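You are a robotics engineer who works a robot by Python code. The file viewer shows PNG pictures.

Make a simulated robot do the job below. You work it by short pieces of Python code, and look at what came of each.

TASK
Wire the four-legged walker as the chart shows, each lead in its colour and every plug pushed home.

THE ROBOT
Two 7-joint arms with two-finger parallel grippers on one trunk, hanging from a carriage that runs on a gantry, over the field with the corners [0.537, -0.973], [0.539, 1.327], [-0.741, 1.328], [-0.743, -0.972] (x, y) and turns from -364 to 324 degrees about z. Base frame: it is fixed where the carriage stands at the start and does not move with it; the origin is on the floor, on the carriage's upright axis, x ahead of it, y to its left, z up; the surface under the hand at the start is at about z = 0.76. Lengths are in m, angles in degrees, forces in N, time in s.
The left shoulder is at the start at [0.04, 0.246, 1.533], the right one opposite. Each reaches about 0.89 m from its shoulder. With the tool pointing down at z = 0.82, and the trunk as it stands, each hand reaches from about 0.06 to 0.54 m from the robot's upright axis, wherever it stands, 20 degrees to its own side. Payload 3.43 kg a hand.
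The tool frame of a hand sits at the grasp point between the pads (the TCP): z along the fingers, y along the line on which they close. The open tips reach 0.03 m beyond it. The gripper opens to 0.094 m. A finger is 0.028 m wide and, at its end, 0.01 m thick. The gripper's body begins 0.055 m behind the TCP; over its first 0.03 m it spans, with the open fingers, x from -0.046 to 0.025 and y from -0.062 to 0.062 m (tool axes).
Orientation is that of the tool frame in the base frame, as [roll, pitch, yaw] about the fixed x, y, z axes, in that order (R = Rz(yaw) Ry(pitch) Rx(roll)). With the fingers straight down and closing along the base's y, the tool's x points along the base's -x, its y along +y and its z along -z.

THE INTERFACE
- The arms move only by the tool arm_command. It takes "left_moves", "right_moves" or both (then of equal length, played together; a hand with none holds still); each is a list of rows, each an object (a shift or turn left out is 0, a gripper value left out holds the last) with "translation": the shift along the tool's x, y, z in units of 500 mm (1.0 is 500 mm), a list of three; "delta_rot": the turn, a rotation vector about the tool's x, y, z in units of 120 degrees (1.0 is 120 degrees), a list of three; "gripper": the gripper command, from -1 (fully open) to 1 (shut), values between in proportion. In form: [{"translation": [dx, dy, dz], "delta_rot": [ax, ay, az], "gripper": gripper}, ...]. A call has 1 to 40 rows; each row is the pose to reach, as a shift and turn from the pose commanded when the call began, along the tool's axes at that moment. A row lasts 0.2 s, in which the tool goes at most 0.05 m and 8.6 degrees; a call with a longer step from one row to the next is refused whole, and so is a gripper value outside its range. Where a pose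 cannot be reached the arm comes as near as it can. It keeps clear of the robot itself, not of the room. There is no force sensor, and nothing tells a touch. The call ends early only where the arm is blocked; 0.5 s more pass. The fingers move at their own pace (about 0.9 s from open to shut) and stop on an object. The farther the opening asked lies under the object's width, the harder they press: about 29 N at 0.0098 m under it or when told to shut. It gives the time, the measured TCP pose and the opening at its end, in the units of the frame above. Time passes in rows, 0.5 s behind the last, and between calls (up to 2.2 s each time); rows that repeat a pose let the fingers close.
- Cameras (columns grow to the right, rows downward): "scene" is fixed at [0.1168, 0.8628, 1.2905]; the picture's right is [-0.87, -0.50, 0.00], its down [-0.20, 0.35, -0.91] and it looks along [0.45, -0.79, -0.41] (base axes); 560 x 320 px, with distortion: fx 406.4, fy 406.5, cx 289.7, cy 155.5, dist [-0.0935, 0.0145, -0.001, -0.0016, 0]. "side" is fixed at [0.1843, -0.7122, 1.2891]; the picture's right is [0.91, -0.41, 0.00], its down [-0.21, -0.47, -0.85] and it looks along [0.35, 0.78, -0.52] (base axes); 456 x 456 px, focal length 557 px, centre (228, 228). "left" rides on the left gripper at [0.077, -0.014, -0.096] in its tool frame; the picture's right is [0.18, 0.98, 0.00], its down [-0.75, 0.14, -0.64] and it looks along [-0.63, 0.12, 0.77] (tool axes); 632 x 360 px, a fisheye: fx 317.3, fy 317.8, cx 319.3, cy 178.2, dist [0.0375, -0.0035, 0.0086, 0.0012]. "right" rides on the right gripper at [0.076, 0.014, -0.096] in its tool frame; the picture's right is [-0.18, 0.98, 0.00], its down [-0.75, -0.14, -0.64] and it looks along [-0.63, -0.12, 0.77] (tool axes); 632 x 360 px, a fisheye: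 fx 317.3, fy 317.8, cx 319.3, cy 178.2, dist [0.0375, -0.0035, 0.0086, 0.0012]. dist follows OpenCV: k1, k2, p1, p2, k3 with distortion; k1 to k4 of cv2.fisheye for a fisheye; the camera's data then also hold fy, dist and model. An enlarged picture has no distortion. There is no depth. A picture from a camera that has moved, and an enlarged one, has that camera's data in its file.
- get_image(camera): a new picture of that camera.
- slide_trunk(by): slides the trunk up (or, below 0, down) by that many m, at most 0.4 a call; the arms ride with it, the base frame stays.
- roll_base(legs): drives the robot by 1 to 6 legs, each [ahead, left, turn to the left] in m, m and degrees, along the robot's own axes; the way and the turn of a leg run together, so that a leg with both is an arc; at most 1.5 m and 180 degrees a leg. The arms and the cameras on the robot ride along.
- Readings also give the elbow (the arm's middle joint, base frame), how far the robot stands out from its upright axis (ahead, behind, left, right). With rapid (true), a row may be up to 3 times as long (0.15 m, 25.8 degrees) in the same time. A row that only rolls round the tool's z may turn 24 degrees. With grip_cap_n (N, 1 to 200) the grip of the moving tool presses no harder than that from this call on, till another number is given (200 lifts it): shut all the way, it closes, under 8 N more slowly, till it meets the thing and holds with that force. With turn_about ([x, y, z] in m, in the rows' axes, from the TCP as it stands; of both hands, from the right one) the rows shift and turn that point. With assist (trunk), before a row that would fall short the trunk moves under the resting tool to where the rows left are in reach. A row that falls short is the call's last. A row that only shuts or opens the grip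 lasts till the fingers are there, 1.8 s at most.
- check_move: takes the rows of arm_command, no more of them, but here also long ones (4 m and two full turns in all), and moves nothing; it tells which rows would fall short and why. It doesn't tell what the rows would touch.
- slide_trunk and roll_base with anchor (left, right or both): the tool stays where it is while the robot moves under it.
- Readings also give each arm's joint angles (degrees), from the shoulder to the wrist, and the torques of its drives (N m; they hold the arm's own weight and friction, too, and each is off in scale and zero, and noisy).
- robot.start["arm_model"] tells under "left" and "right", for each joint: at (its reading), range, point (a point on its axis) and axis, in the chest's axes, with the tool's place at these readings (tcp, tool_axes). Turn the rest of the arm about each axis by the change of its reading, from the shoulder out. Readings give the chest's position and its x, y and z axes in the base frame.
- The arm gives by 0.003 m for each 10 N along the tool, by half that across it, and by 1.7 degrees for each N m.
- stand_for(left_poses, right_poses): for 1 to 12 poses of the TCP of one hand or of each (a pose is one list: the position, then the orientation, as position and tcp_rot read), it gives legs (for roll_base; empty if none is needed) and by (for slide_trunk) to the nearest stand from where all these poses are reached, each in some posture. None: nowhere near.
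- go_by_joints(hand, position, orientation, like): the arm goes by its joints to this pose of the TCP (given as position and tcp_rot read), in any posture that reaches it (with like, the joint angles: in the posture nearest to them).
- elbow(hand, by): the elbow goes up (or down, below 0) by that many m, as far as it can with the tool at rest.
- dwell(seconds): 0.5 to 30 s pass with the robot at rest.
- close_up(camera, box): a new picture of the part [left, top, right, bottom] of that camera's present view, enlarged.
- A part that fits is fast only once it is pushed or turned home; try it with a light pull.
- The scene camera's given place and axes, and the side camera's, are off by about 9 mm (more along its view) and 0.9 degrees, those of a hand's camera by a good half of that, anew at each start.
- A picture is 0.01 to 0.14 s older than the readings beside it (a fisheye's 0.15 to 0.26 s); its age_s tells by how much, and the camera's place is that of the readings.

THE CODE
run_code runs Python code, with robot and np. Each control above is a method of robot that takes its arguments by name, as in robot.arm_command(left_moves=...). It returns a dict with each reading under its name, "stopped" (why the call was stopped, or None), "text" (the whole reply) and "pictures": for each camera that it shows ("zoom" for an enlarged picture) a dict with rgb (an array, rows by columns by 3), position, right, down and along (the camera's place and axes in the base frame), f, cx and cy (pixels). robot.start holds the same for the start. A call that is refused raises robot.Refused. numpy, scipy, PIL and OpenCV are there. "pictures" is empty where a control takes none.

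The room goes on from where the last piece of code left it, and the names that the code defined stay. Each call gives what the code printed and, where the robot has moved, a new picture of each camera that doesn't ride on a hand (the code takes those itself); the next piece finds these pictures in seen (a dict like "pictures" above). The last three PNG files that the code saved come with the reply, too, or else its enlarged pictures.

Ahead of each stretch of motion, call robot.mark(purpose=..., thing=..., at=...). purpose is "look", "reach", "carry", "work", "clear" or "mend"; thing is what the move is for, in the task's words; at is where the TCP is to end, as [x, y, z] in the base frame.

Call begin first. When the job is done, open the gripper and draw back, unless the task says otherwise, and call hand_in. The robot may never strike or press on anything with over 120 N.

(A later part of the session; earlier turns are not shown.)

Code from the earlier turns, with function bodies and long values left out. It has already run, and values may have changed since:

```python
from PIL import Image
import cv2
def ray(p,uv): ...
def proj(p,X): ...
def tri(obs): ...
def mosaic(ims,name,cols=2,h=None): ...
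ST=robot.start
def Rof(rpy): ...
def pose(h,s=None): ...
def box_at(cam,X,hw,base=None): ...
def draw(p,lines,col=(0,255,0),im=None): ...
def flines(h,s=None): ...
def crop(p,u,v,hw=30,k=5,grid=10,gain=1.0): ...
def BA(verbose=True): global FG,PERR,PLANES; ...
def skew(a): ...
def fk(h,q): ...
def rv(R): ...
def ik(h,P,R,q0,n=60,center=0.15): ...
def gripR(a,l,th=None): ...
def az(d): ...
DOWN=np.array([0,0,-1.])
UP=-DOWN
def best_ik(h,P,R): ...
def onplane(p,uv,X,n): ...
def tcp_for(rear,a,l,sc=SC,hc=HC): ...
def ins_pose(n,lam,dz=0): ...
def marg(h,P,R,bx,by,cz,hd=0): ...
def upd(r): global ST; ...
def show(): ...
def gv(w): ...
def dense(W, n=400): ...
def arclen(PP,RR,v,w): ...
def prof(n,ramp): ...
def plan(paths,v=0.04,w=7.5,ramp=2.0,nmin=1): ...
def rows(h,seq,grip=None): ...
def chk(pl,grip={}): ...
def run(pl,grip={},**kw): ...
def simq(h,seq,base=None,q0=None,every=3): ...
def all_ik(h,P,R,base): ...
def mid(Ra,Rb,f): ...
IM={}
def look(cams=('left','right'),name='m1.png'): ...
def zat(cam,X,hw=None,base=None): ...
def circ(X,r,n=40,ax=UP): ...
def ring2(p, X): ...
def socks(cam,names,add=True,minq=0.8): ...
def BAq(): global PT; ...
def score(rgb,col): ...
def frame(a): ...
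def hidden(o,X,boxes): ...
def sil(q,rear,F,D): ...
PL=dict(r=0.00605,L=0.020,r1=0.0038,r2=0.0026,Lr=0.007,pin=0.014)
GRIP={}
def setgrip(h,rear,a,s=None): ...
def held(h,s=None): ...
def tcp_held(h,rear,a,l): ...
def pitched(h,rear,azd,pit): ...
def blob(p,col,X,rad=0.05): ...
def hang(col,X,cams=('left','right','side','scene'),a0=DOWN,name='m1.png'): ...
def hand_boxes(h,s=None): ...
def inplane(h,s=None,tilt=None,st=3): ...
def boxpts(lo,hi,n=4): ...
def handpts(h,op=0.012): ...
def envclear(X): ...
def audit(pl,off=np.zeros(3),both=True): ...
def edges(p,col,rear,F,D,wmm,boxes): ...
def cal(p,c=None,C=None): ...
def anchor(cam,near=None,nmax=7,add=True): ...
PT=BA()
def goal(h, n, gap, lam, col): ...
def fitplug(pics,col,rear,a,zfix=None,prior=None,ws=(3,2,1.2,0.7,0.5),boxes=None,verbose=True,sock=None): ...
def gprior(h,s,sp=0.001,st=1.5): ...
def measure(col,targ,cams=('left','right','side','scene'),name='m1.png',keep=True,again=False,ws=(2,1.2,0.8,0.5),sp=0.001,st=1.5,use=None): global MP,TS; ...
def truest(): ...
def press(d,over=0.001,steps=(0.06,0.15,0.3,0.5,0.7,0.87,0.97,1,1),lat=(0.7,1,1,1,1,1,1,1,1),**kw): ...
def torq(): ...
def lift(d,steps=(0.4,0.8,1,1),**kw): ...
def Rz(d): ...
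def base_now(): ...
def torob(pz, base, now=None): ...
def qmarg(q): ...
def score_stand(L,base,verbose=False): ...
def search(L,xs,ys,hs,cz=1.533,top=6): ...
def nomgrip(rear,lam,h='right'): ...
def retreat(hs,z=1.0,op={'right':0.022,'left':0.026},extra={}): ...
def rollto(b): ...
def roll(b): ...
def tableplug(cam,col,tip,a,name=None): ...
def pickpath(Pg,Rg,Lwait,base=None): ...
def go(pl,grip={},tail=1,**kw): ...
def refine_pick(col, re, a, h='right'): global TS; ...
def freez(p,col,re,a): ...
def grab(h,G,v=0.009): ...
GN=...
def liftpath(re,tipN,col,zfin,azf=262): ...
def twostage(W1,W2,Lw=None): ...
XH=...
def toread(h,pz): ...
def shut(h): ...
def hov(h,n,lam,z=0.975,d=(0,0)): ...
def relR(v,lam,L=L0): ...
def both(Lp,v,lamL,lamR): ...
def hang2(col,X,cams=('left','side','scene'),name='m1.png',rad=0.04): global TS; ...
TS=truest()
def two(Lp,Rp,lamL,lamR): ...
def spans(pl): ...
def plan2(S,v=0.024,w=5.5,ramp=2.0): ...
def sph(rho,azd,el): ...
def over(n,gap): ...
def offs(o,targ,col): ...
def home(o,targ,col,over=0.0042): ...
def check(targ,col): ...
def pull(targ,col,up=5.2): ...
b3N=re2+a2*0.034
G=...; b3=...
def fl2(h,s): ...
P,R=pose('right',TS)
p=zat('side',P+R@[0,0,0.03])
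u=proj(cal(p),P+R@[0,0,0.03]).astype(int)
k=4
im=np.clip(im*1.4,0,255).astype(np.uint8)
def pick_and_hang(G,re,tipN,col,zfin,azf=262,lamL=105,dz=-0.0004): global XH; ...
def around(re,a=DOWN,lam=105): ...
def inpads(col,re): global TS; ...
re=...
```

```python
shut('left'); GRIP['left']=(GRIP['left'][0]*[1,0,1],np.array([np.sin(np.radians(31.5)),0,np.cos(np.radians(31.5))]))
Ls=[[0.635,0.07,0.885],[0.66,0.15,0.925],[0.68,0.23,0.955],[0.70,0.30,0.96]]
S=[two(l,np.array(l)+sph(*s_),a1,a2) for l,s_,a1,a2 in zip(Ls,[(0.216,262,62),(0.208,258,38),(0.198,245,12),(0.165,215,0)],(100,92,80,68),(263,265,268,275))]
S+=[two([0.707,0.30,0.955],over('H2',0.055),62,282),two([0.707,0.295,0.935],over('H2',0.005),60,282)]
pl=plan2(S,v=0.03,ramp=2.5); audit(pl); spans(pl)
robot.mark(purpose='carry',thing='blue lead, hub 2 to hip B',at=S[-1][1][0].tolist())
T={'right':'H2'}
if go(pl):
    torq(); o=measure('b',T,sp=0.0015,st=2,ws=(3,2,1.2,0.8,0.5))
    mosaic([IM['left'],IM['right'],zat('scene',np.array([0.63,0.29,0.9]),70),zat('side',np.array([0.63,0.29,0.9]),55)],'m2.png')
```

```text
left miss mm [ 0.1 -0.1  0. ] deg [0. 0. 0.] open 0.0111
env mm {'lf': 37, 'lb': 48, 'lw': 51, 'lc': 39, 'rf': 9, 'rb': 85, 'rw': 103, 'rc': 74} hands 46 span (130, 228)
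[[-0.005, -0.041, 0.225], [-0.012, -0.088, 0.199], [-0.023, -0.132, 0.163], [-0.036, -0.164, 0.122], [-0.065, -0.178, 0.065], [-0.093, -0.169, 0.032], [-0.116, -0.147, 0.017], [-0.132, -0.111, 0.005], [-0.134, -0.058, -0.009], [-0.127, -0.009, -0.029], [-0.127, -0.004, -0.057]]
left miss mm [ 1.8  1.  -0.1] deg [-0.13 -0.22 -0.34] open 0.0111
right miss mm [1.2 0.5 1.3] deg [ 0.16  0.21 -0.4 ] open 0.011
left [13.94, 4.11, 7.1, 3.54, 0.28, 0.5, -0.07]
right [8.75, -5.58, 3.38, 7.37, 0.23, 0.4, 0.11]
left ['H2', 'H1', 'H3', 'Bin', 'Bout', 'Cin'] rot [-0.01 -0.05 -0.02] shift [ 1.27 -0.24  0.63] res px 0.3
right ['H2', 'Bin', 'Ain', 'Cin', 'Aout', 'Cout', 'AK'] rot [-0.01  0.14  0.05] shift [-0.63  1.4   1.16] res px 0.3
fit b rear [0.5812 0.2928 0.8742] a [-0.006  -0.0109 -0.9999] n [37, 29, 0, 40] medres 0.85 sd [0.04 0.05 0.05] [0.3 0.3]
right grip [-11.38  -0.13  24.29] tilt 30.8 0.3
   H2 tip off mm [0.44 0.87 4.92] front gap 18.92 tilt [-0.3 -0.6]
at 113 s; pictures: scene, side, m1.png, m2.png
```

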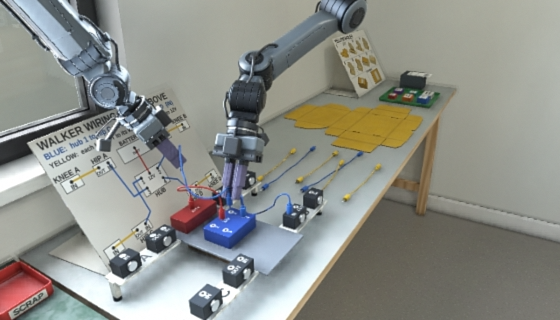

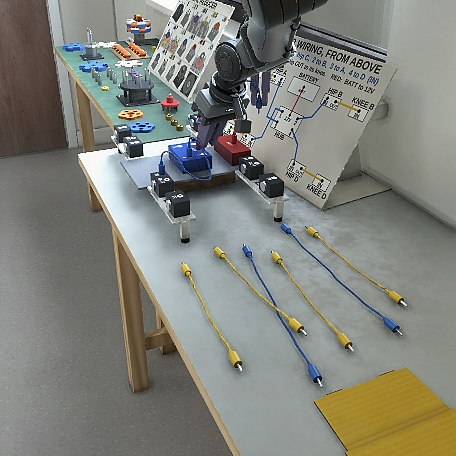

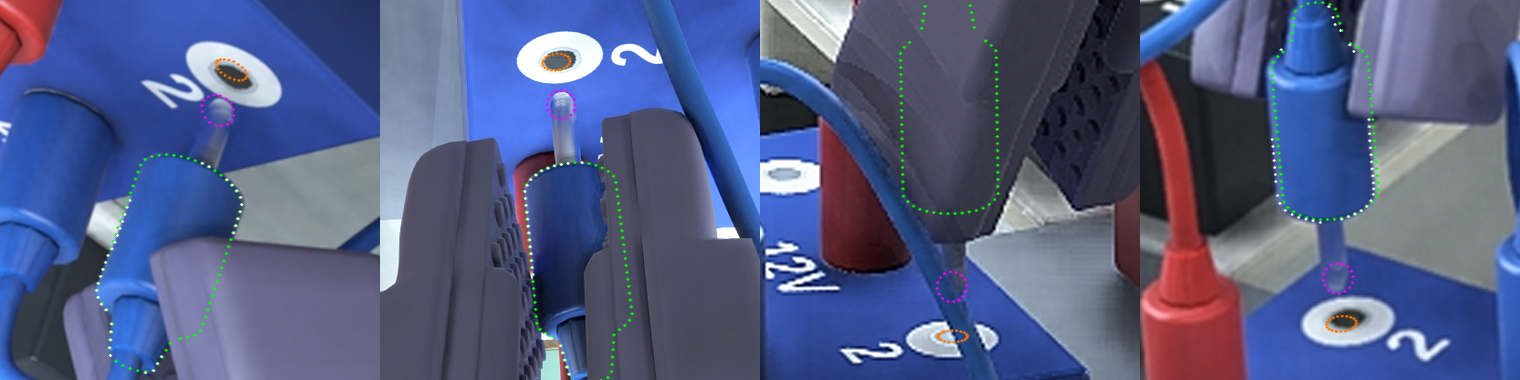

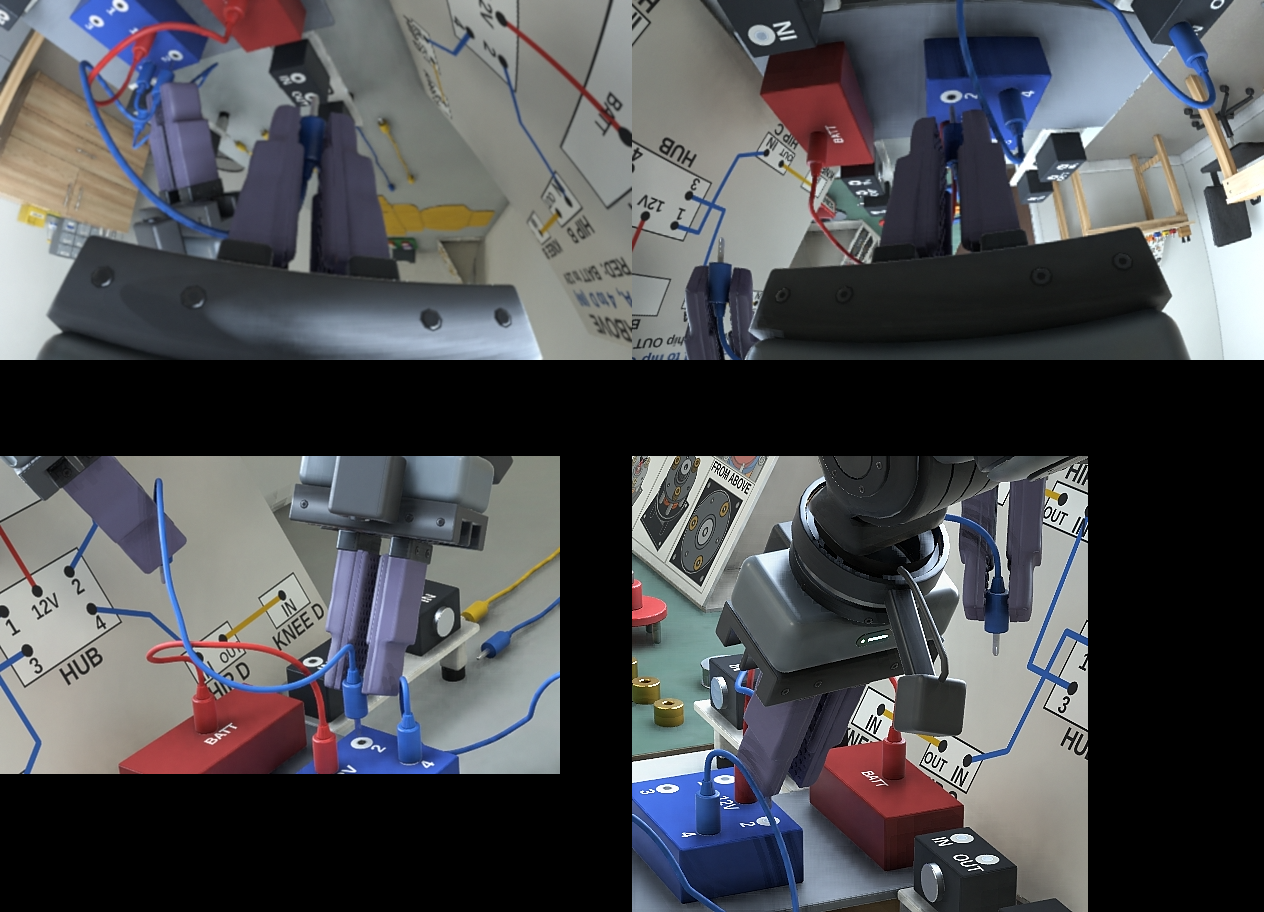

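```python
def home2(o,targ,col,over=0.0042,up=5.7):
    o2=home(o,targ,col,over)
    gaps=[(held(h,TS)[0]+held(h,TS)[1]*0.02-PT[n])[2]*1000 for h,n in targ.items()]+[(o2[h][0]+o2[h][1]*0.02-PT[n])[2]*1000 for h,n in targ.items()]
    if max(gaps)<0.5: return pull(targ,col,up)
    print('NOT HOME',gaps); return o2
o3=home2(o,T,'b')
```

```text
{'right': array([ 0.47,  0.92, 18.92])}
right miss mm [ 0.9 -0.2  4. ] deg [0.61 0.04 0.15] open 0.011
left [13.3, 3.17, 6.67, 3.1, 0.32, 0.54, -0.06]
right [8.47, -2.8, 2.43, 4.13, 0.64, -0.31, -0.08]
left ['H1', 'H3', 'Bin', 'Bout', 'Cin'] rot [-0.01 -0.05  0.  ] shift [ 1.42 -0.12  0.76] res px 0.2
right ['Bin', 'Bout', 'Dout', 'Ain', 'Cin', 'Aout', 'Cout'] rot [-0.   -0.07  0.06] shift [0.5  0.57 0.2 ] res px 0.6
fit b rear [0.5808 0.2924 0.8555] a [-0.0063 -0.0256 -0.9997] n [18, 9, 0, 19] medres 0.22 sd [0.06 0.07 0.09] [0.4 0.4]
   H2 tip off mm [  0.09  -0.03 -13.8 ] front gap 0.2 tilt [-0.4 -1.5]
right in hand [-11.73  -0.09  23.98] gap by hand -0.25
right miss mm [-0.3  0.2 -5.4] deg [-0.69 -0.14 -0.1 ] open 0.011
left [14.58, 3.74, 7.13, 3.29, 0.14, 0.61, -0.01]
right [9.43, -5.8, 4.47, 9.07, 0.09, 0.86, 0.16]
left ['H1', 'H3', 'Bin', 'Bout', 'Cin'] rot [ 0.01 -0.04 -0.  ] shift [1.45 0.1  0.59] res px 0.3
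right ['Bin', 'Bout', 'Dout'] rot [-0.04  0.09 -0.06] shift [-0.05  0.88  1.88] res px 0.2
fit b rear [0.5807 0.2923 0.8554] a [-0.0004 -0.0246 -0.9997] n [18, 8, 0, 18] medres 0.39 sd [0.07 0.07 0.11] [0.4 0.4]
   H2 tip off mm [  0.14  -0.08 -13.85] front gap 0.15 tilt [-0.  -1.4]
right in hand [-11.66  -0.1   23.79] gap by hand -0.43
at 116 s; pictures: scene, side, m1.png
```

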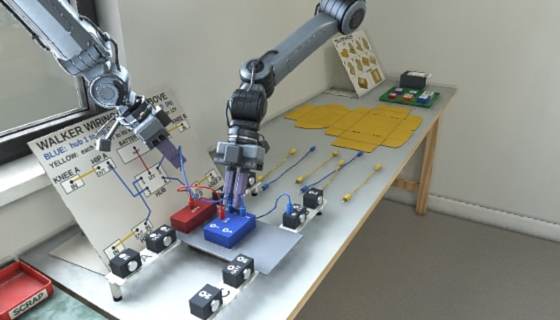

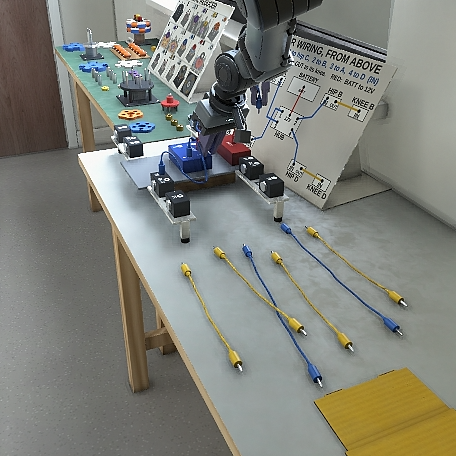

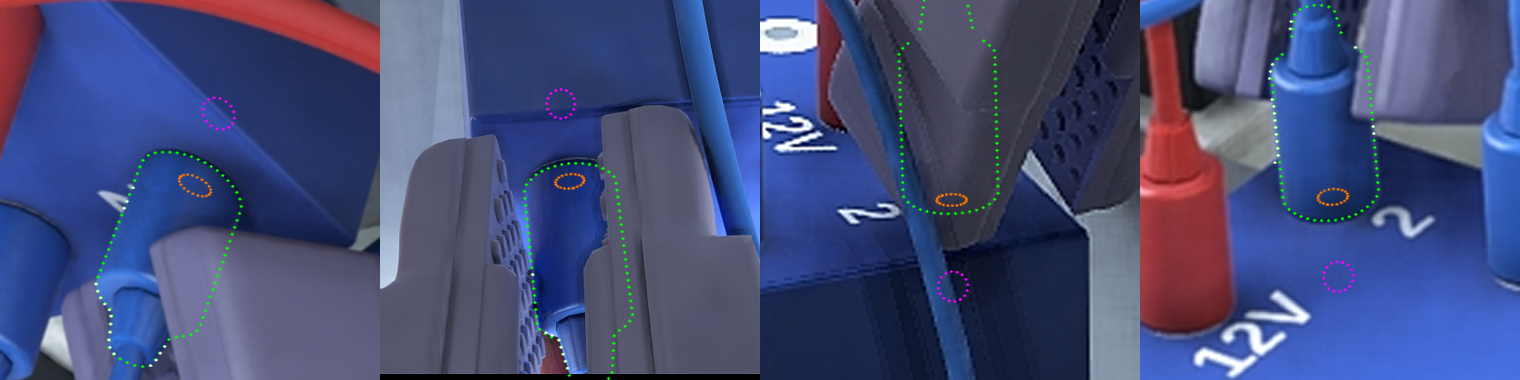

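```python
def away(h,d=0.03):
    P,R=pose(h); l=R[:,0]*[1,1,0]; l/=np.linalg.norm(l); return P+l*d+UP*d,R
Rn=nomgrip([0.61,0.06,0.98],272)
S=[(pose('left'),away('right')),
   (tcp_held('left',[0.70,0.285,0.95],DOWN,az(60)),nomgrip([0.605,0.17,0.96],278)),
   (tcp_held('left',over('Bin',0.075),DOWN,az(63)),Rn),(tcp_held('left',over('Bin',0.005),DOWN,az(65)),nomgrip([0.61,0.03,0.98],270))]
pl=plan2(S,v=0.03,ramp=2.5); pl={h:[pose(h)]+v for h,v in pl.items()}; audit(pl,both=False)
robot.mark(purpose='carry',thing='blue lead, hub 2 to hip B',at=S[-1][0][0].tolist())
T={'left':'Bin'}
n=len(pl['right'])
if go(pl,{'right':[gv(0.019)]*4+[gv(0.022)]*(n-4)}):
    torq(); o=measure('b',T,sp=0.0015,st=2,ws=(3,2,1.2,0.8,0.5))
    mosaic([IM['left'],IM['right'],zat('scene',np.array([0.63,0.29,0.88]),70),zat('side',np.array([0.63,0.29,0.88]),55)],'m2.png')
```

```text
env mm {'lf': 20, 'lb': 47, 'lw': 49, 'lc': 37, 'rf': 0, 'rb': 70, 'rw': 86, 'rc': 57} hands 45 span 
left miss mm [ 0.1 -0.5 -1.8] deg [ 0.2   0.19 -0.06] open 0.0111
right miss mm [-0.4  0.3  0.2] deg [0.1 0.  0.2] open 0.0219
left [12.27, 1.71, 6.0, 4.41, 0.34, 0.48, -0.01]
right [9.31, 6.67, 5.52, 6.23, 0.35, 0.61, 0.06]
left ['Bin'] rot [-0.07  0.05  0.01] shift [ 1.24 -1.98  3.23] res px 0.0
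right ['Bout', 'BK', 'Dout', 'Aout', 'DK', 'Cin', 'Cout'] rot [-0.08 -0.03  0.02] shift [-0.89  1.1   0.57] res px 0.3
fit b rear [0.6595 0.2335 0.8776] a [-0.0028  0.005  -1.    ] n [17, 23, 28, 0] medres 0.67 sd [0.06 0.09 0.05] [0.8 1.3]
left grip [-6.66 -0.02 19.78] tilt 31.5 0.0
   Bin tip off mm [-1.14  0.18  8.3 ] front gap 22.3 tilt [-0.2  0.3]
at 120 s; pictures: scene, side, m1.png, m2.png
```

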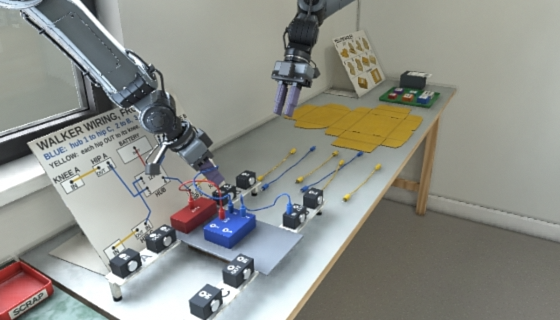

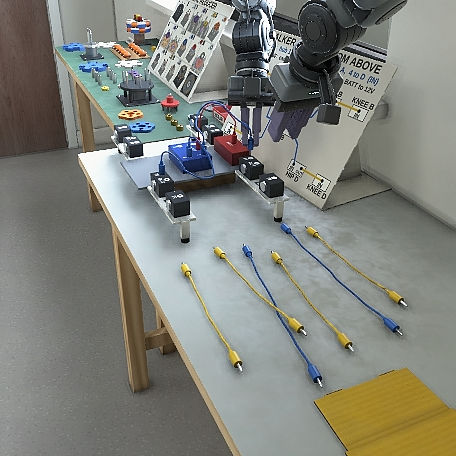

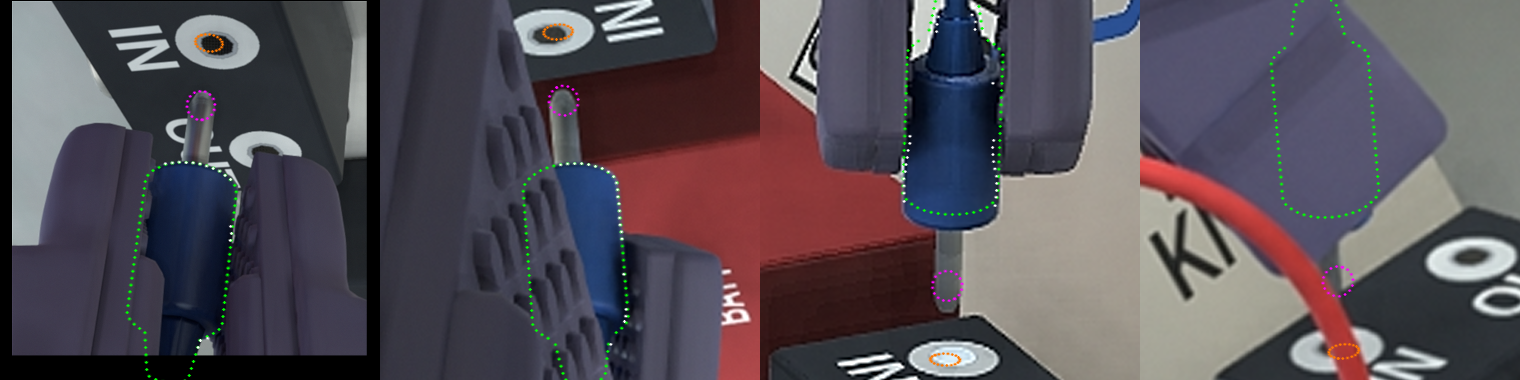

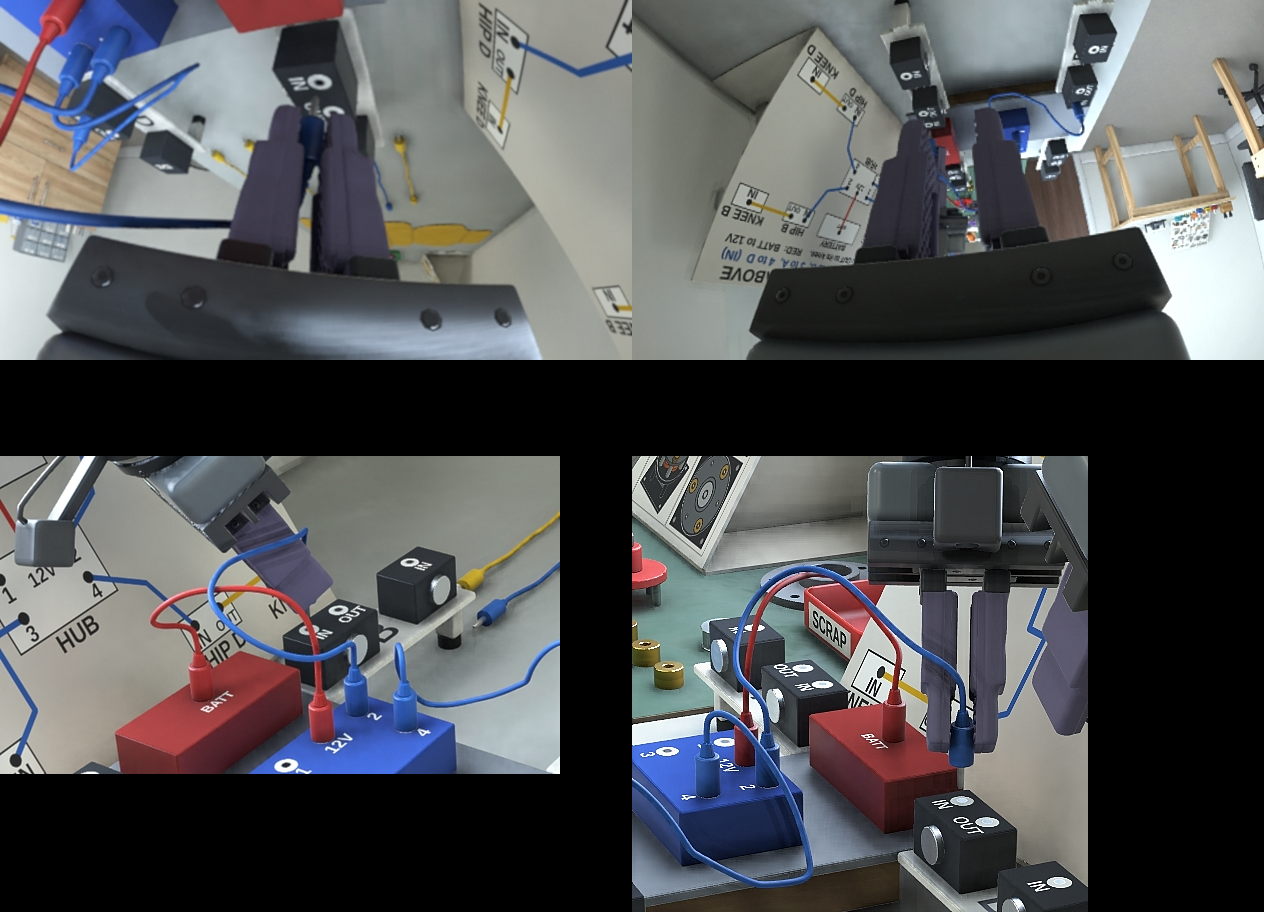

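```python
r=robot.dwell(seconds=0.5); upd(r)
o=measure('b',T,sp=0.0015,st=2,ws=(3,2,1.2,0.8,0.5))
```

```text
left ['Bin', 'Dout', 'DK'] rot [-0.04  0.01 -0.01] shift [ 1.74 -1.46  0.8 ] res px 0.2
right ['Bout', 'BK', 'Ain', 'Dout', 'Aout', 'DK', 'Cin'] rot [-0.1  -0.02  0.03] shift [-0.59  0.67  0.67] res px 0.4
fit b rear [0.6595 0.2338 0.8754] a [ 0.0008  0.014  -0.9999] n [18, 28, 51, 0] medres 0.74 sd [0.05 0.08 0.04] [0.7 1.2]
left grip [-6.75 -0.02 19.79] tilt 32.1 0.1
   Bin tip off mm [-0.97  0.8   6.11] front gap 20.11 tilt [0.  0.8]
at 120 s; pictures: scene, side, m1.png
```

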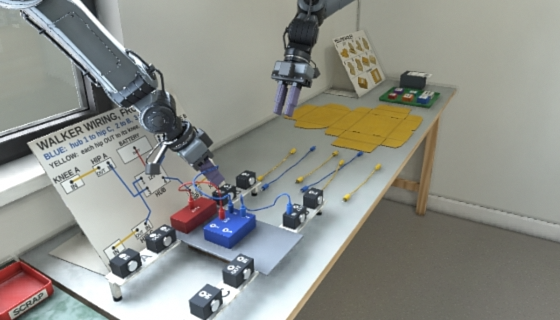

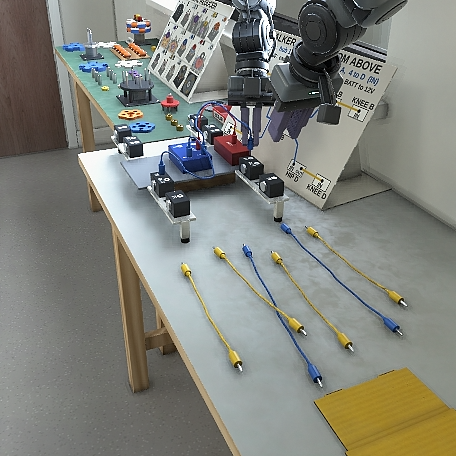

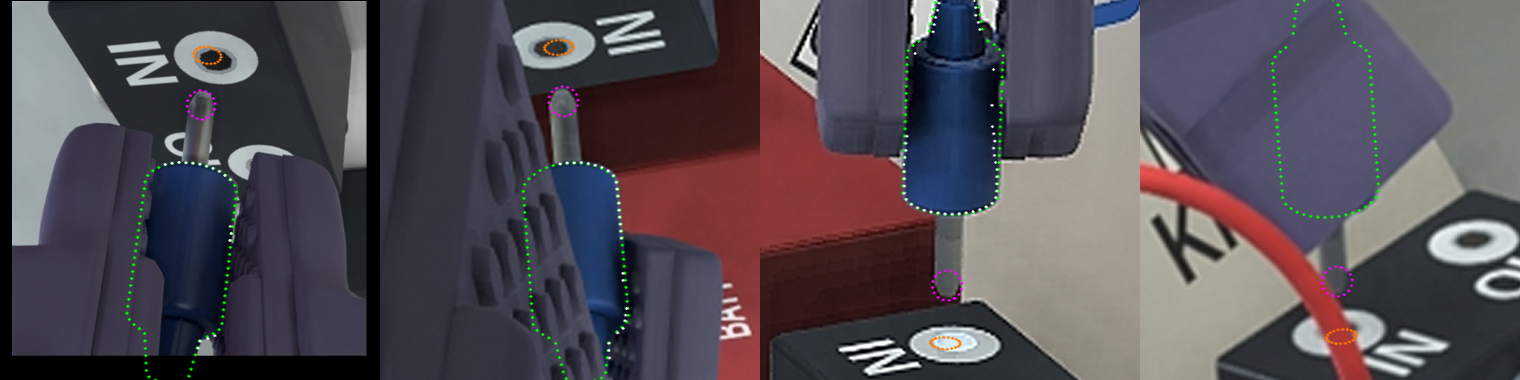

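```python
o3=home2(o,T,'b')
```

```text
{'left': array([-0.97,  0.74, 20.11])}
left miss mm [ 0.  -0.5  5.5] deg [-0.36  0.17 -0.1 ] open 0.0111
left [11.92, 2.98, 4.68, 1.52, 0.36, -0.6, -0.14]
right [8.48, 6.75, 6.1, 6.18, 0.35, 0.5, 0.0]
left ['DK'] rot [-0.03  0.05 -0.02] shift [ 0.3  -0.38  0.18] res px 0.0
right ['Bout', 'BK', 'Ain', 'Dout', 'Aout', 'DK', 'Cin'] rot [-0.08 -0.02  0.04] shift [-0.58  0.59  0.68] res px 0.4
fit b rear [0.6605 0.2333 0.8552] a [-0.0005  0.0061 -1.    ] n [21, 36, 55, 0] medres 1.0 sd [0.05 0.09 0.05] [0.6 1.1]
   Bin tip off mm [ -0.01   0.02 -14.13] front gap -0.13 tilt [-0.   0.3]
left in hand [-6.38  0.02 19.06] gap by hand -0.56
left miss mm [-0.3 -0.2 -5.5] deg [ 0.51 -0.33  0.15] open 0.0111
left [12.99, 1.34, 6.72, 5.33, 0.32, 1.24, 0.0]
right [9.51, 6.98, 5.32, 6.56, 0.36, 0.45, 0.06]
left ['DK'] rot [0.01 0.13 0.  ] shift [ 0.75 -0.59 -0.28] res px 0.0
right ['Bout', 'BK', 'Ain', 'Dout', 'Aout', 'DK', 'Cin'] rot [-0.1  -0.02  0.03] shift [-0.6   0.87  0.55] res px 0.4
fit b rear [0.6604 0.2326 0.8555] a [-0.0034 -0.0012 -1.    ] n [13, 34, 53, 0] medres 0.64 sd [0.05 0.09 0.05] [0.7 1.2]
   Bin tip off mm [ -0.2   -0.96 -13.75] front gap 0.25 tilt [-0.2 -0.1]
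left in hand [-6.97  0.39 20.36] gap by hand 0.62
at 123 s; pictures: scene, side, m1.png
```

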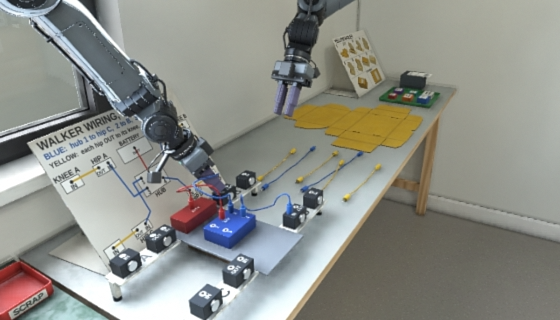

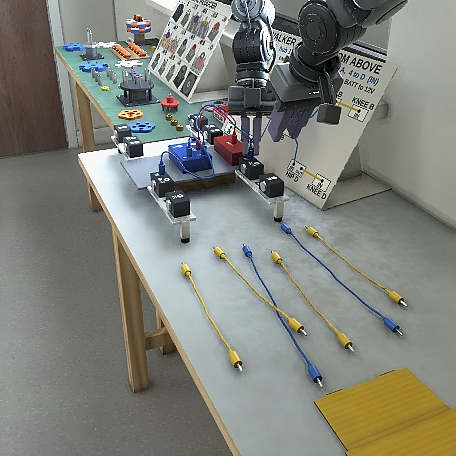

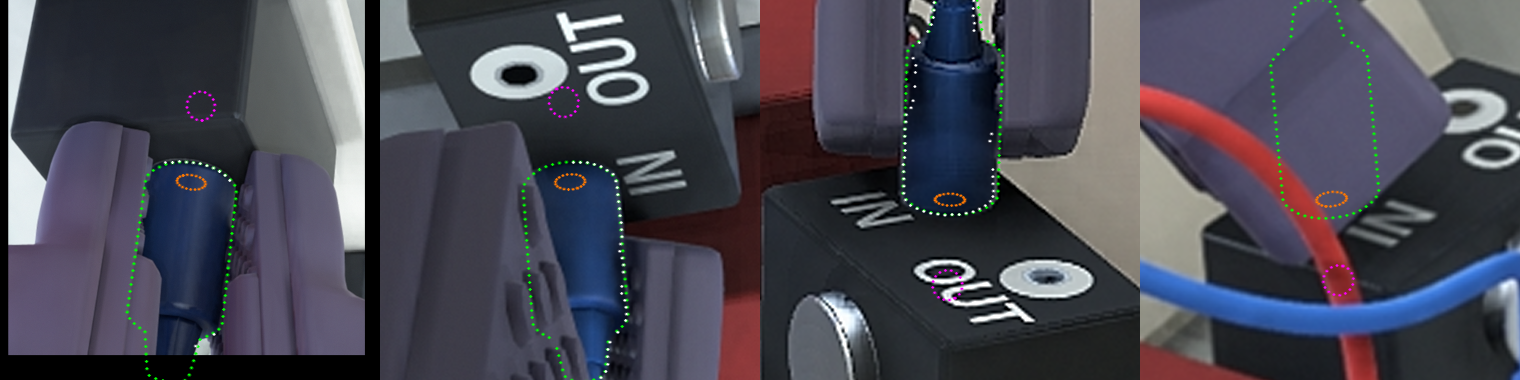

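```python
pl,g=retreat(('left',),op={'left':0.022})
g['left']=[gv(0.022)]*3+[gv(0.026)]*(len(pl['left'])-3)
robot.mark(purpose='clear',thing='blue lead',at=pl['left'][-1][0].tolist())
ok=go(pl,g,tail=0)
look(('side','scene'),None)
def seated(names,col,cams=('side','scene'),name='m2.png'):
    ims=[]
    for n,c in zip(names,col):
        for cam in cams:
            p=zat(cam,PT[n]+[0,0,0.01])
            if p is None: ims.append(np.zeros((4,4,3))); continue
            q=cal(p); u=proj(q,PT[n]+[0,0,0.009]); k=130/(0.017*q['f']/((PT[n]-q['position'])@q['along']))
            im=cv2.warpAffine(np.asarray(p['rgb']).astype(np.uint8),np.array([[k,0,130-k*u[0]],[0,k,130-k*u[1]]]),(260,260),flags=cv2.INTER_CUBIC)
            for v in sil(q,PT[n]+[0,0,0.02],frame(DOWN),PL)[1][::2]: cv2.circle(im,tuple(int(x) for x in np.round(((v-u)*k+130)*16)),12,(0,255,0),-1,cv2.LINE_AA,4)
            cv2.putText(im,n,(4,16),0,0.55,(255,255,255),1); ims.append(im)
    mosaic(ims,name,cols=6)
seated(['Bin','H2','H4'],'bbb')
re,a,ims,_=tableplug('side','b',(0.6555,-0.2654),az(271)); b4=(re,a)
re2,a2,ims2,_=tableplug('side','b',(0.649,0.0778),az(92)); b4N=re2+a2*0.034
mosaic(ims+ims2,'m1.png')
Pk=tcp_for(*b4,UP,0.005,-0.0055)
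L=[('right',Pk),('right',(Pk[0]+[0,0,0.04],Pk[1])),('right',nomgrip([0.645,0.027,1.10],262)),('left',nomgrip([0.65,0.06,0.874],105,'left'))]
print(score_stand(L,base_now(),True))
L2=[('left',nomgrip(PT['Ain']+[0,0,0.02],65,'left')),('right',nomgrip(PT['H3']+[0,0,0.02],255))]
o_=search(L2,(0.3,0.35,0.39),(0.3,0.36,0.42),(0,-8,-16))
```

```text
left miss mm [-0.2  1.2  2. ] deg [-0.4  -0.38  0.01] open 0.0261
fit b rear [ 0.6542 -0.234   0.7663] a [ 0.0245 -0.9997  0.    ] n [68] medres 0.78 sd [0.06 0.09 0.02] [0.5 0.1]
fit b rear [0.6488 0.0472 0.7663] a [-0.0024  1.     -0.    ] n [57] medres 0.52 sd [0.09 0.16 0.02] [0.6 0.1]
   right [ 21.   9. -88.  23.  -3. -73. -21.] 13
   right [ 22.  22. -86.  49. -15. -86. -12.] 26
   right [ 19.  59. -50. 129. -62. -20.  44.] 15
   left [  9.  15. -70.  82. -13. -39.  17.] 28
13.372186055622592
[(44, 0.39, 0.42, -16), (41, 0.35, 0.42, -16), (40, 0.39, 0.42, -8), (40, 0.39, 0.36, -8), (39, 0.39, 0.36, -16), (37, 0.35, 0.42, -8)]
at 126 s; pictures: scene, side, m2.png, m1.png
```

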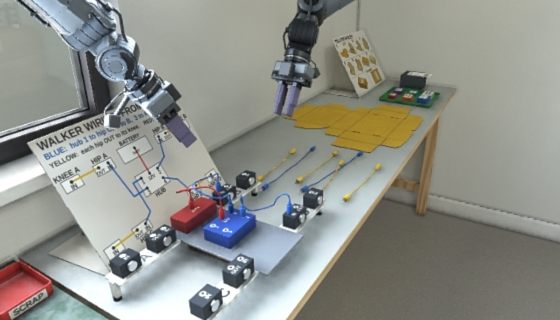

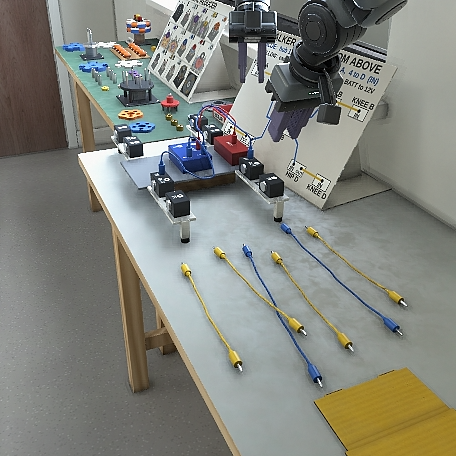

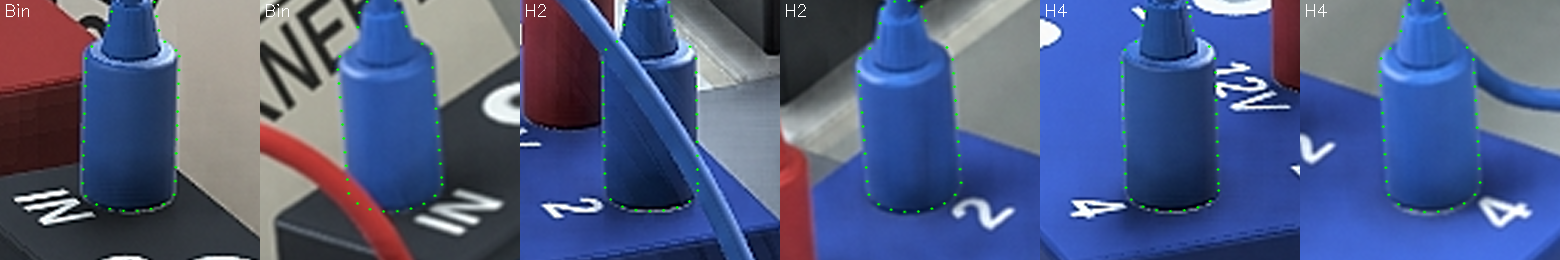

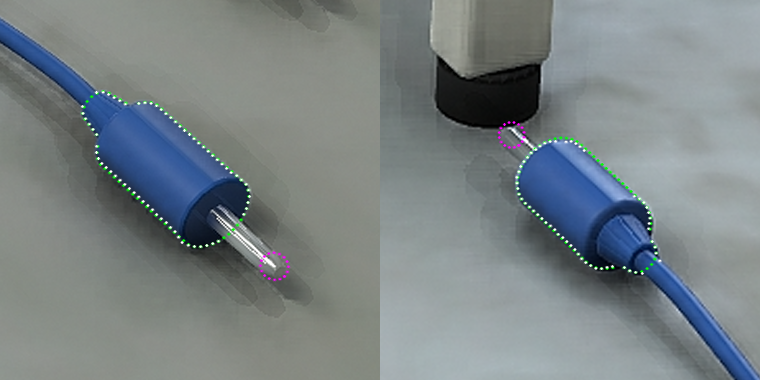

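```python
def hover_pick(col,b,Lw,BS=None,name='blue'):
    global G
    Pg,Rg=tcp_for(*b,UP,0.005,-0.0055)
    if BS is not None:
        r=chk(plan(pickpath(Pg,Rg,Lw,BS),ramp=2.5))
        if 'every row' not in r['text']: return None
    robot.mark(purpose='reach',thing=name+' lead',at=Pg.tolist())
    if BS is not None: roll(BS)
    pl=plan(pickpath(Pg,Rg,Lw),ramp=3); audit(pl,both=False)
    if go(pl):
        G,b2_=refine_pick(col,*b); freez(zat('right',b2_[0]+b2_[1]*0.012),col,*b2_); print('vs side camera',((b2_[0]-b[0])*1000).round(1)); return b2_
b4h=hover_pick('b',b4,nomgrip([0.63,0.22,0.99],105,'left'))
```

```text
env mm {'lf': 106, 'lb': 96, 'lw': 101, 'lc': 94, 'rf': 19, 'rb': 34, 'rw': 50, 'rc': 138} hands 215 span 
right miss mm [0.6 0.4 0.8] deg [-0.2   0.05 -0.39] open 0.0219
left miss mm [ 1.  -0.9 -0.9] deg [-0.02  0.44 -0.25] open 0.0261
fit b rear [ 0.6558 -0.229   0.7659] a [ 0.0223 -0.9998 -0.0001] n [75] medres 1.22 sd [0.03 0.05 0.02] [0.3 0.1]
dz -0.37 move [  0.9   4.6 -20.5]
size says z higher by -5.17
vs side camera [ 1.6  5.  -0.4]
at 130 s; pictures: scene, side, m1.png
```

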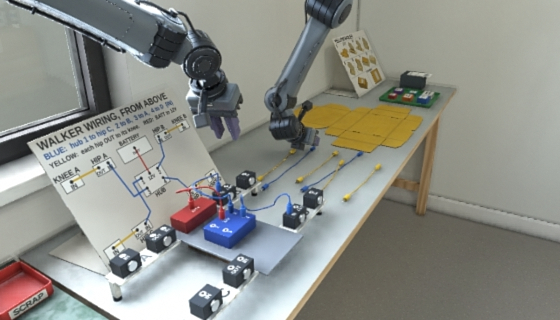

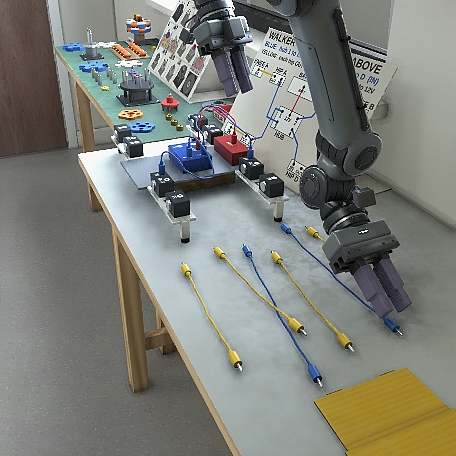

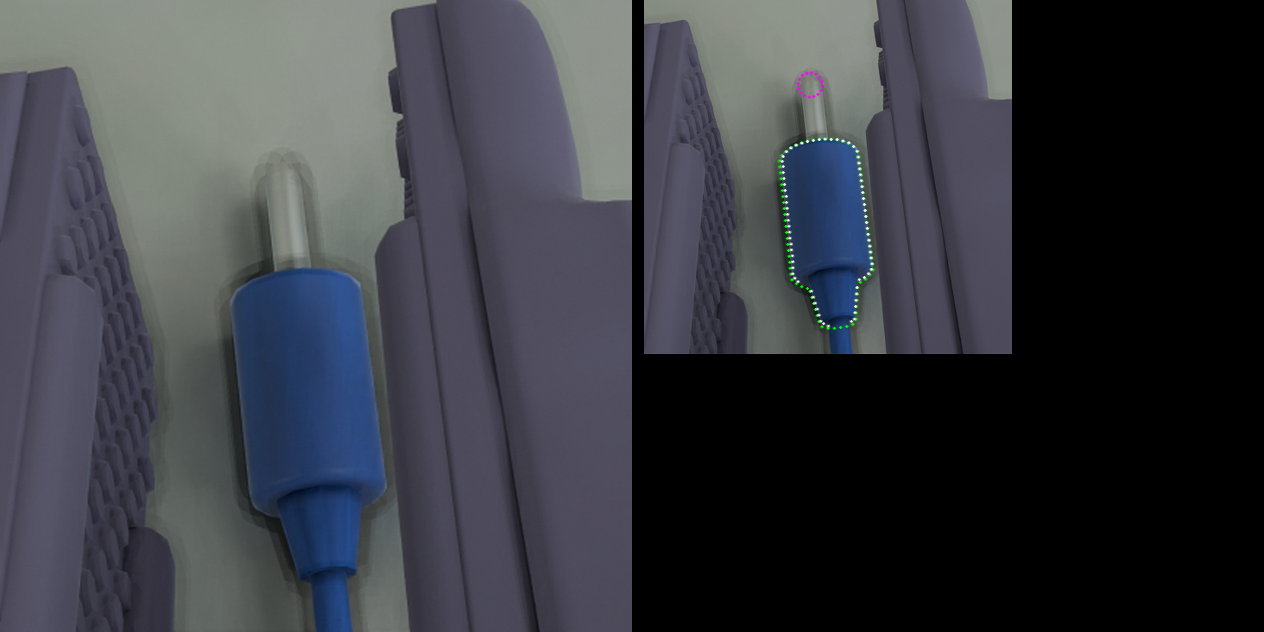

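```python
r=robot.dwell(seconds=0.5); upd(r)
G,b4h=refine_pick('b',*b4); freez(zat('right',b4h[0]+b4h[1]*0.012),'b',*b4h); print('vs side camera',((b4h[0]-b4[0])*1000).round(1))
_go=go
def go(pl,grip={},tail=1,**kw):
    if tail:   # soft landing: the last step is spread over three rows
        pl={h:list(v) for h,v in pl.items()}
        for h,v in pl.items():
            a=v[-2] if len(v)>1 else pose(h); b=v[-1]
            v[-1:]=[(a[0]+(b[0]-a[0])*f,mid(a[1],b[1],f)) for f in(0.85,1,1)]
        grip={h:(list(v)+[v[-1]]*2 if isinstance(v,list) else v) for h,v in grip.items()}
    return _go(pl,grip,tail=1 if tail else 0,**kw)
```

```text
fit b rear [ 0.6541 -0.2332  0.7656] a [ 0.0157 -0.9999 -0.    ] n [76] medres 0.87 sd [0.03 0.04 0.02] [0.2 0.1]
dz -0.66 move [  0.9   1.2 -20.3]
size says z higher by -2.1
vs side camera [-0.   0.8 -0.7]
at 130 s; pictures: scene, side, m1.png
```

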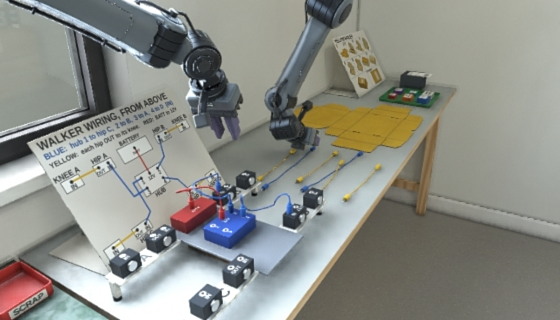

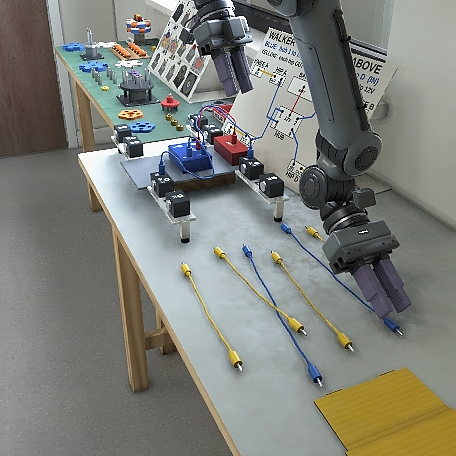

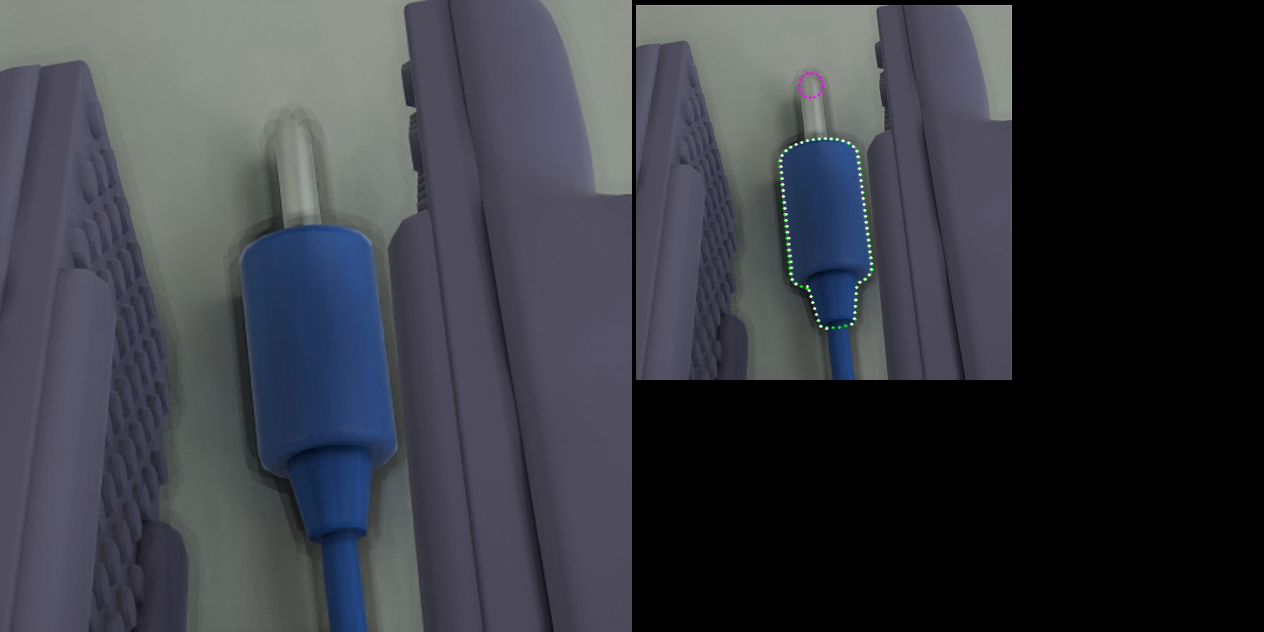

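```python
def pick_and_hang(G,re,tipN,col,zfin,azf=262,lamL=105,dz=-0.0004,wait=0.07):
    global XH
    ok=grab('right',(G[0]+[0,0,dz],G[1]))
    if not(ok and 0.009<ST['right_opening']<0.0125): print('no grip'); return False
    GRIP['right']=GN['right']
    W1,W2,XH=liftpath(re,tipN,col,zfin,azf); XH=np.r_[XH[:2],zfin-{'b':0.227,'y':0.152}[col]]
    Lw2=nomgrip(XH+[0,0,0.015]+az(lamL)*wait,lamL,'left')
    pl=twostage(W1,W2,Lw2); audit(pl,both=False)
    robot.mark(purpose='carry',thing={'b':'blue','y':'yellow'}[col]+' lead',at=W2[-1][0].tolist())
    return go(pl,tail=0)
if pick_and_hang(G,b4h[0],b4N-[0,0.012,0],'b',1.105,lamL=108):
    show(); re,a,r1,a1=hang2('b',XH-[0,0,0.009]); print(held('right')[0])
```

```text
right miss mm [ 0.8 -1.  -0.3] deg [0.   0.01 0.19] open 0.0111
env mm {'lf': 38, 'lb': 80, 'lw': 95, 'lc': 65, 'rf': 5, 'rb': 21, 'rw': 37, 'rc': 125} hands 95 span 
right miss mm [ 1.6  1.3 -0.7] deg [-0.06  0.27 -0.05] open 0.0111
left miss mm [-1.2  0.7  0.3] deg [0.26 0.18 0.25] open 0.0261
left [0.6209 0.1443 0.9071] [-179.9, 29.7, 108.3] open 0.0261 q [33.8, 27.5, -108.7, 95.9, -2.6, -38.7, 50.7]
right [0.6428 0.0077 1.1183] [179.7, 29.9, -98.2] open 0.0111 q [25.8, 61.1, -57.8, 130.4, -59.4, -19.3, 46.4]
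t 138.1 base [0.3904, 0.1914, -7.8] chest [0.3909, 0.1906, 1.533]
left ['BK'] rot [ 0.05 -0.01 -0.01] shift [-0.44  0.33 -0.74] res px 0.0
blob [0.6487 0.0615 0.8681] [0.6 0.6]
fit b rear [0.6491 0.0625 0.8794] a [-0.0153 -0.0134 -0.9998] n [77, 67, 0] medres 0.4 sd [0.02 0.05 0.04] [0.2 0.5]
fit b rear [0.6488 0.0634 0.8799] a [-0.0186 -0.007  -0.9998] n [77] medres 0.2 sd [0.16 0.41 0.19] [0.3 0.9]
[0.6457 0.0287 1.1042]
at 138 s; pictures: scene, side, m1.png
```

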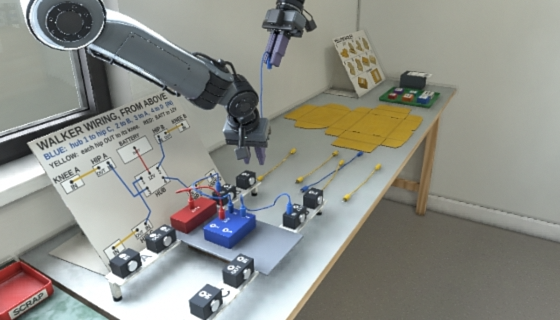

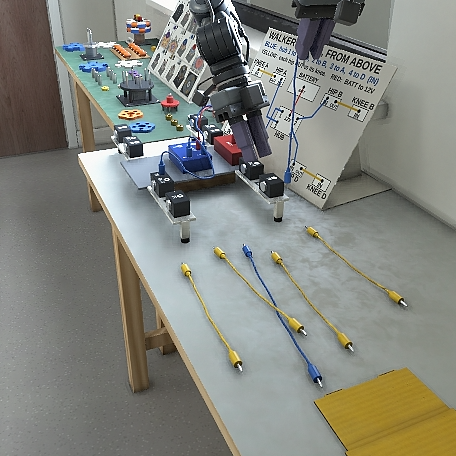

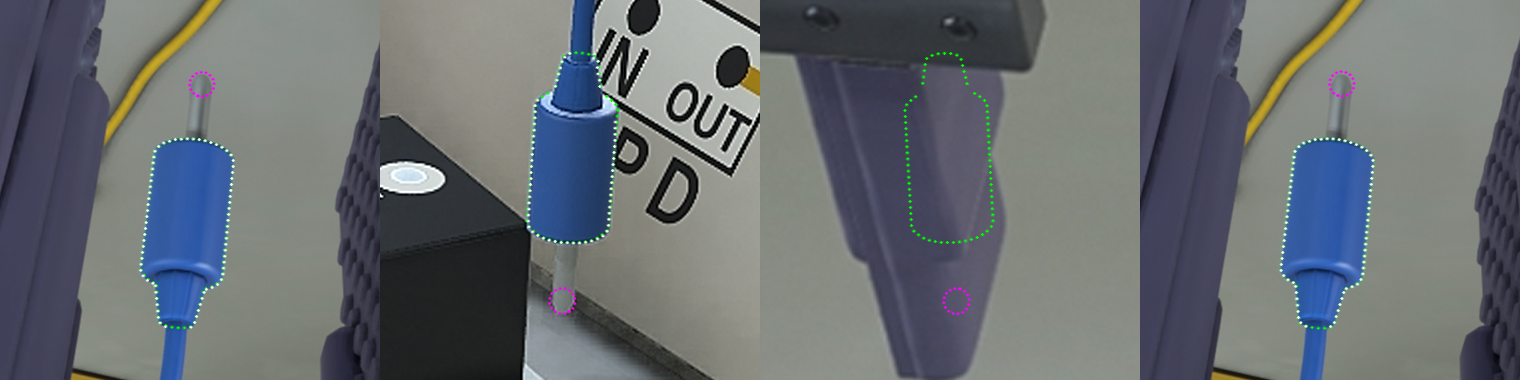

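```python
def take_hanging(col,re,a,lam=105):
    robot.mark(purpose='reach',thing={'b':'blue','y':'yellow'}[col]+' lead',at=nomgrip(re,lam,'left')[0].tolist())
    G=toread('left',tcp_for(re,a,az(lam),0.0043,-0.009))
    if not go(plan({'left':[(G[0]+az(lam)*0.035,G[1]),G]},v=0.025,ramp=2.5)): return False
    re,a=inpads(col,re); g,ga=GRIP['left']
    s_=np.array([0.0137,0,0.0297])-g; fc=s_@ga; hc=(g-[-0.0137,0,0.0297])@np.array([ga[2],0,-ga[0]]); print('front corner',round(fc*1000,1),'depth',round(hc*1000,1))
    if 0.0165<fc<0.0198 and 0.0055<hc<0.0125 and abs(g[1])<0.005:
        shut('left'); GRIP['left']=(g*[1,0,1],ga*[1,0,1]/np.linalg.norm(ga*[1,0,1])); return True
    return False
ok=take_hanging('b',(re+r1)/2,a,108); print(ok)
def carve(col,lo,hi,cams=('side','scene'),step=0.002):
    c=(np.array(lo)+hi)/2; g=np.stack(np.meshgrid(*[np.arange(l,h,step) for l,h in zip(lo,hi)],indexing='ij'),-1).reshape(-1,3); keep=np.ones(len(g),bool); ps=[]
    for cam in cams:
        p=zat(cam,c,60); ps.append(p); m=cv2.dilate((score(np.asarray(p['rgb']),col)>0.25).astype(np.uint8),np.ones((2,2)))
        u=np.round(proj(cal(p),g)).astype(int); ins=(u[:,0]>=0)&(u[:,1]>=0)&(u[:,0]<m.shape[1])&(u[:,1]<m.shape[0])
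        k=np.zeros(len(g),bool); k[ins]=m[u[ins,1],u[ins,0]]>0; keep&=k
    return g[keep],ps
V,ps=carve('r',[0.55,0.28,0.875],[0.72,0.46,0.96])
for y in np.arange(0.31,0.42,0.015):
    s=V[(V[:,1]>=y)&(V[:,1]<y+0.015)]
    if len(s): print(round(y,3),'x',np.unique(s[:,0].round(2)),'z',s[:,2].min().round(3),s[:,2].max().round(3))
mosaic(ps,'m2.png')
```

```text
left miss mm [0.2 0.4 0.6] deg [-0.11 -0.09  0.1 ] open 0.0261
fit b rear [0.6489 0.0609 0.8763] a [-0.0186 -0.007  -0.9998] n [53, 40, 34] medres 1.09 sd [0.04 0.08 0.07] [0.3 0.7]
left grip [-8.2   0.51 25.36] tilt 30.5 0.0
front corner 14.8 depth 6.9
False
0.31 x [0.58 0.59 0.63 0.64 0.66 0.67] z 0.875 0.897
0.325 x [0.59 0.6  0.62 0.64 0.65 0.66 0.67] z 0.875 0.913
0.34 x [0.55 0.59 0.6  0.61 0.62 0.63 0.64 0.65 0.67] z 0.875 0.913
0.355 x [0.55 0.56 0.6  0.61 0.62 0.63 0.64 0.65] z 0.875 0.931
0.37 x [0.55 0.56 0.6  0.61 0.65] z 0.875 0.921
0.385 x [0.55 0.56 0.57 0.61 0.62] z 0.875 0.931
0.4 x [0.55 0.56 0.57 0.62] z 0.875 0.929
0.415 x [0.55 0.56 0.57 0.58 0.62 0.63] z 0.875 0.925
at 140 s; pictures: scene, side, m1.png, m2.png
```

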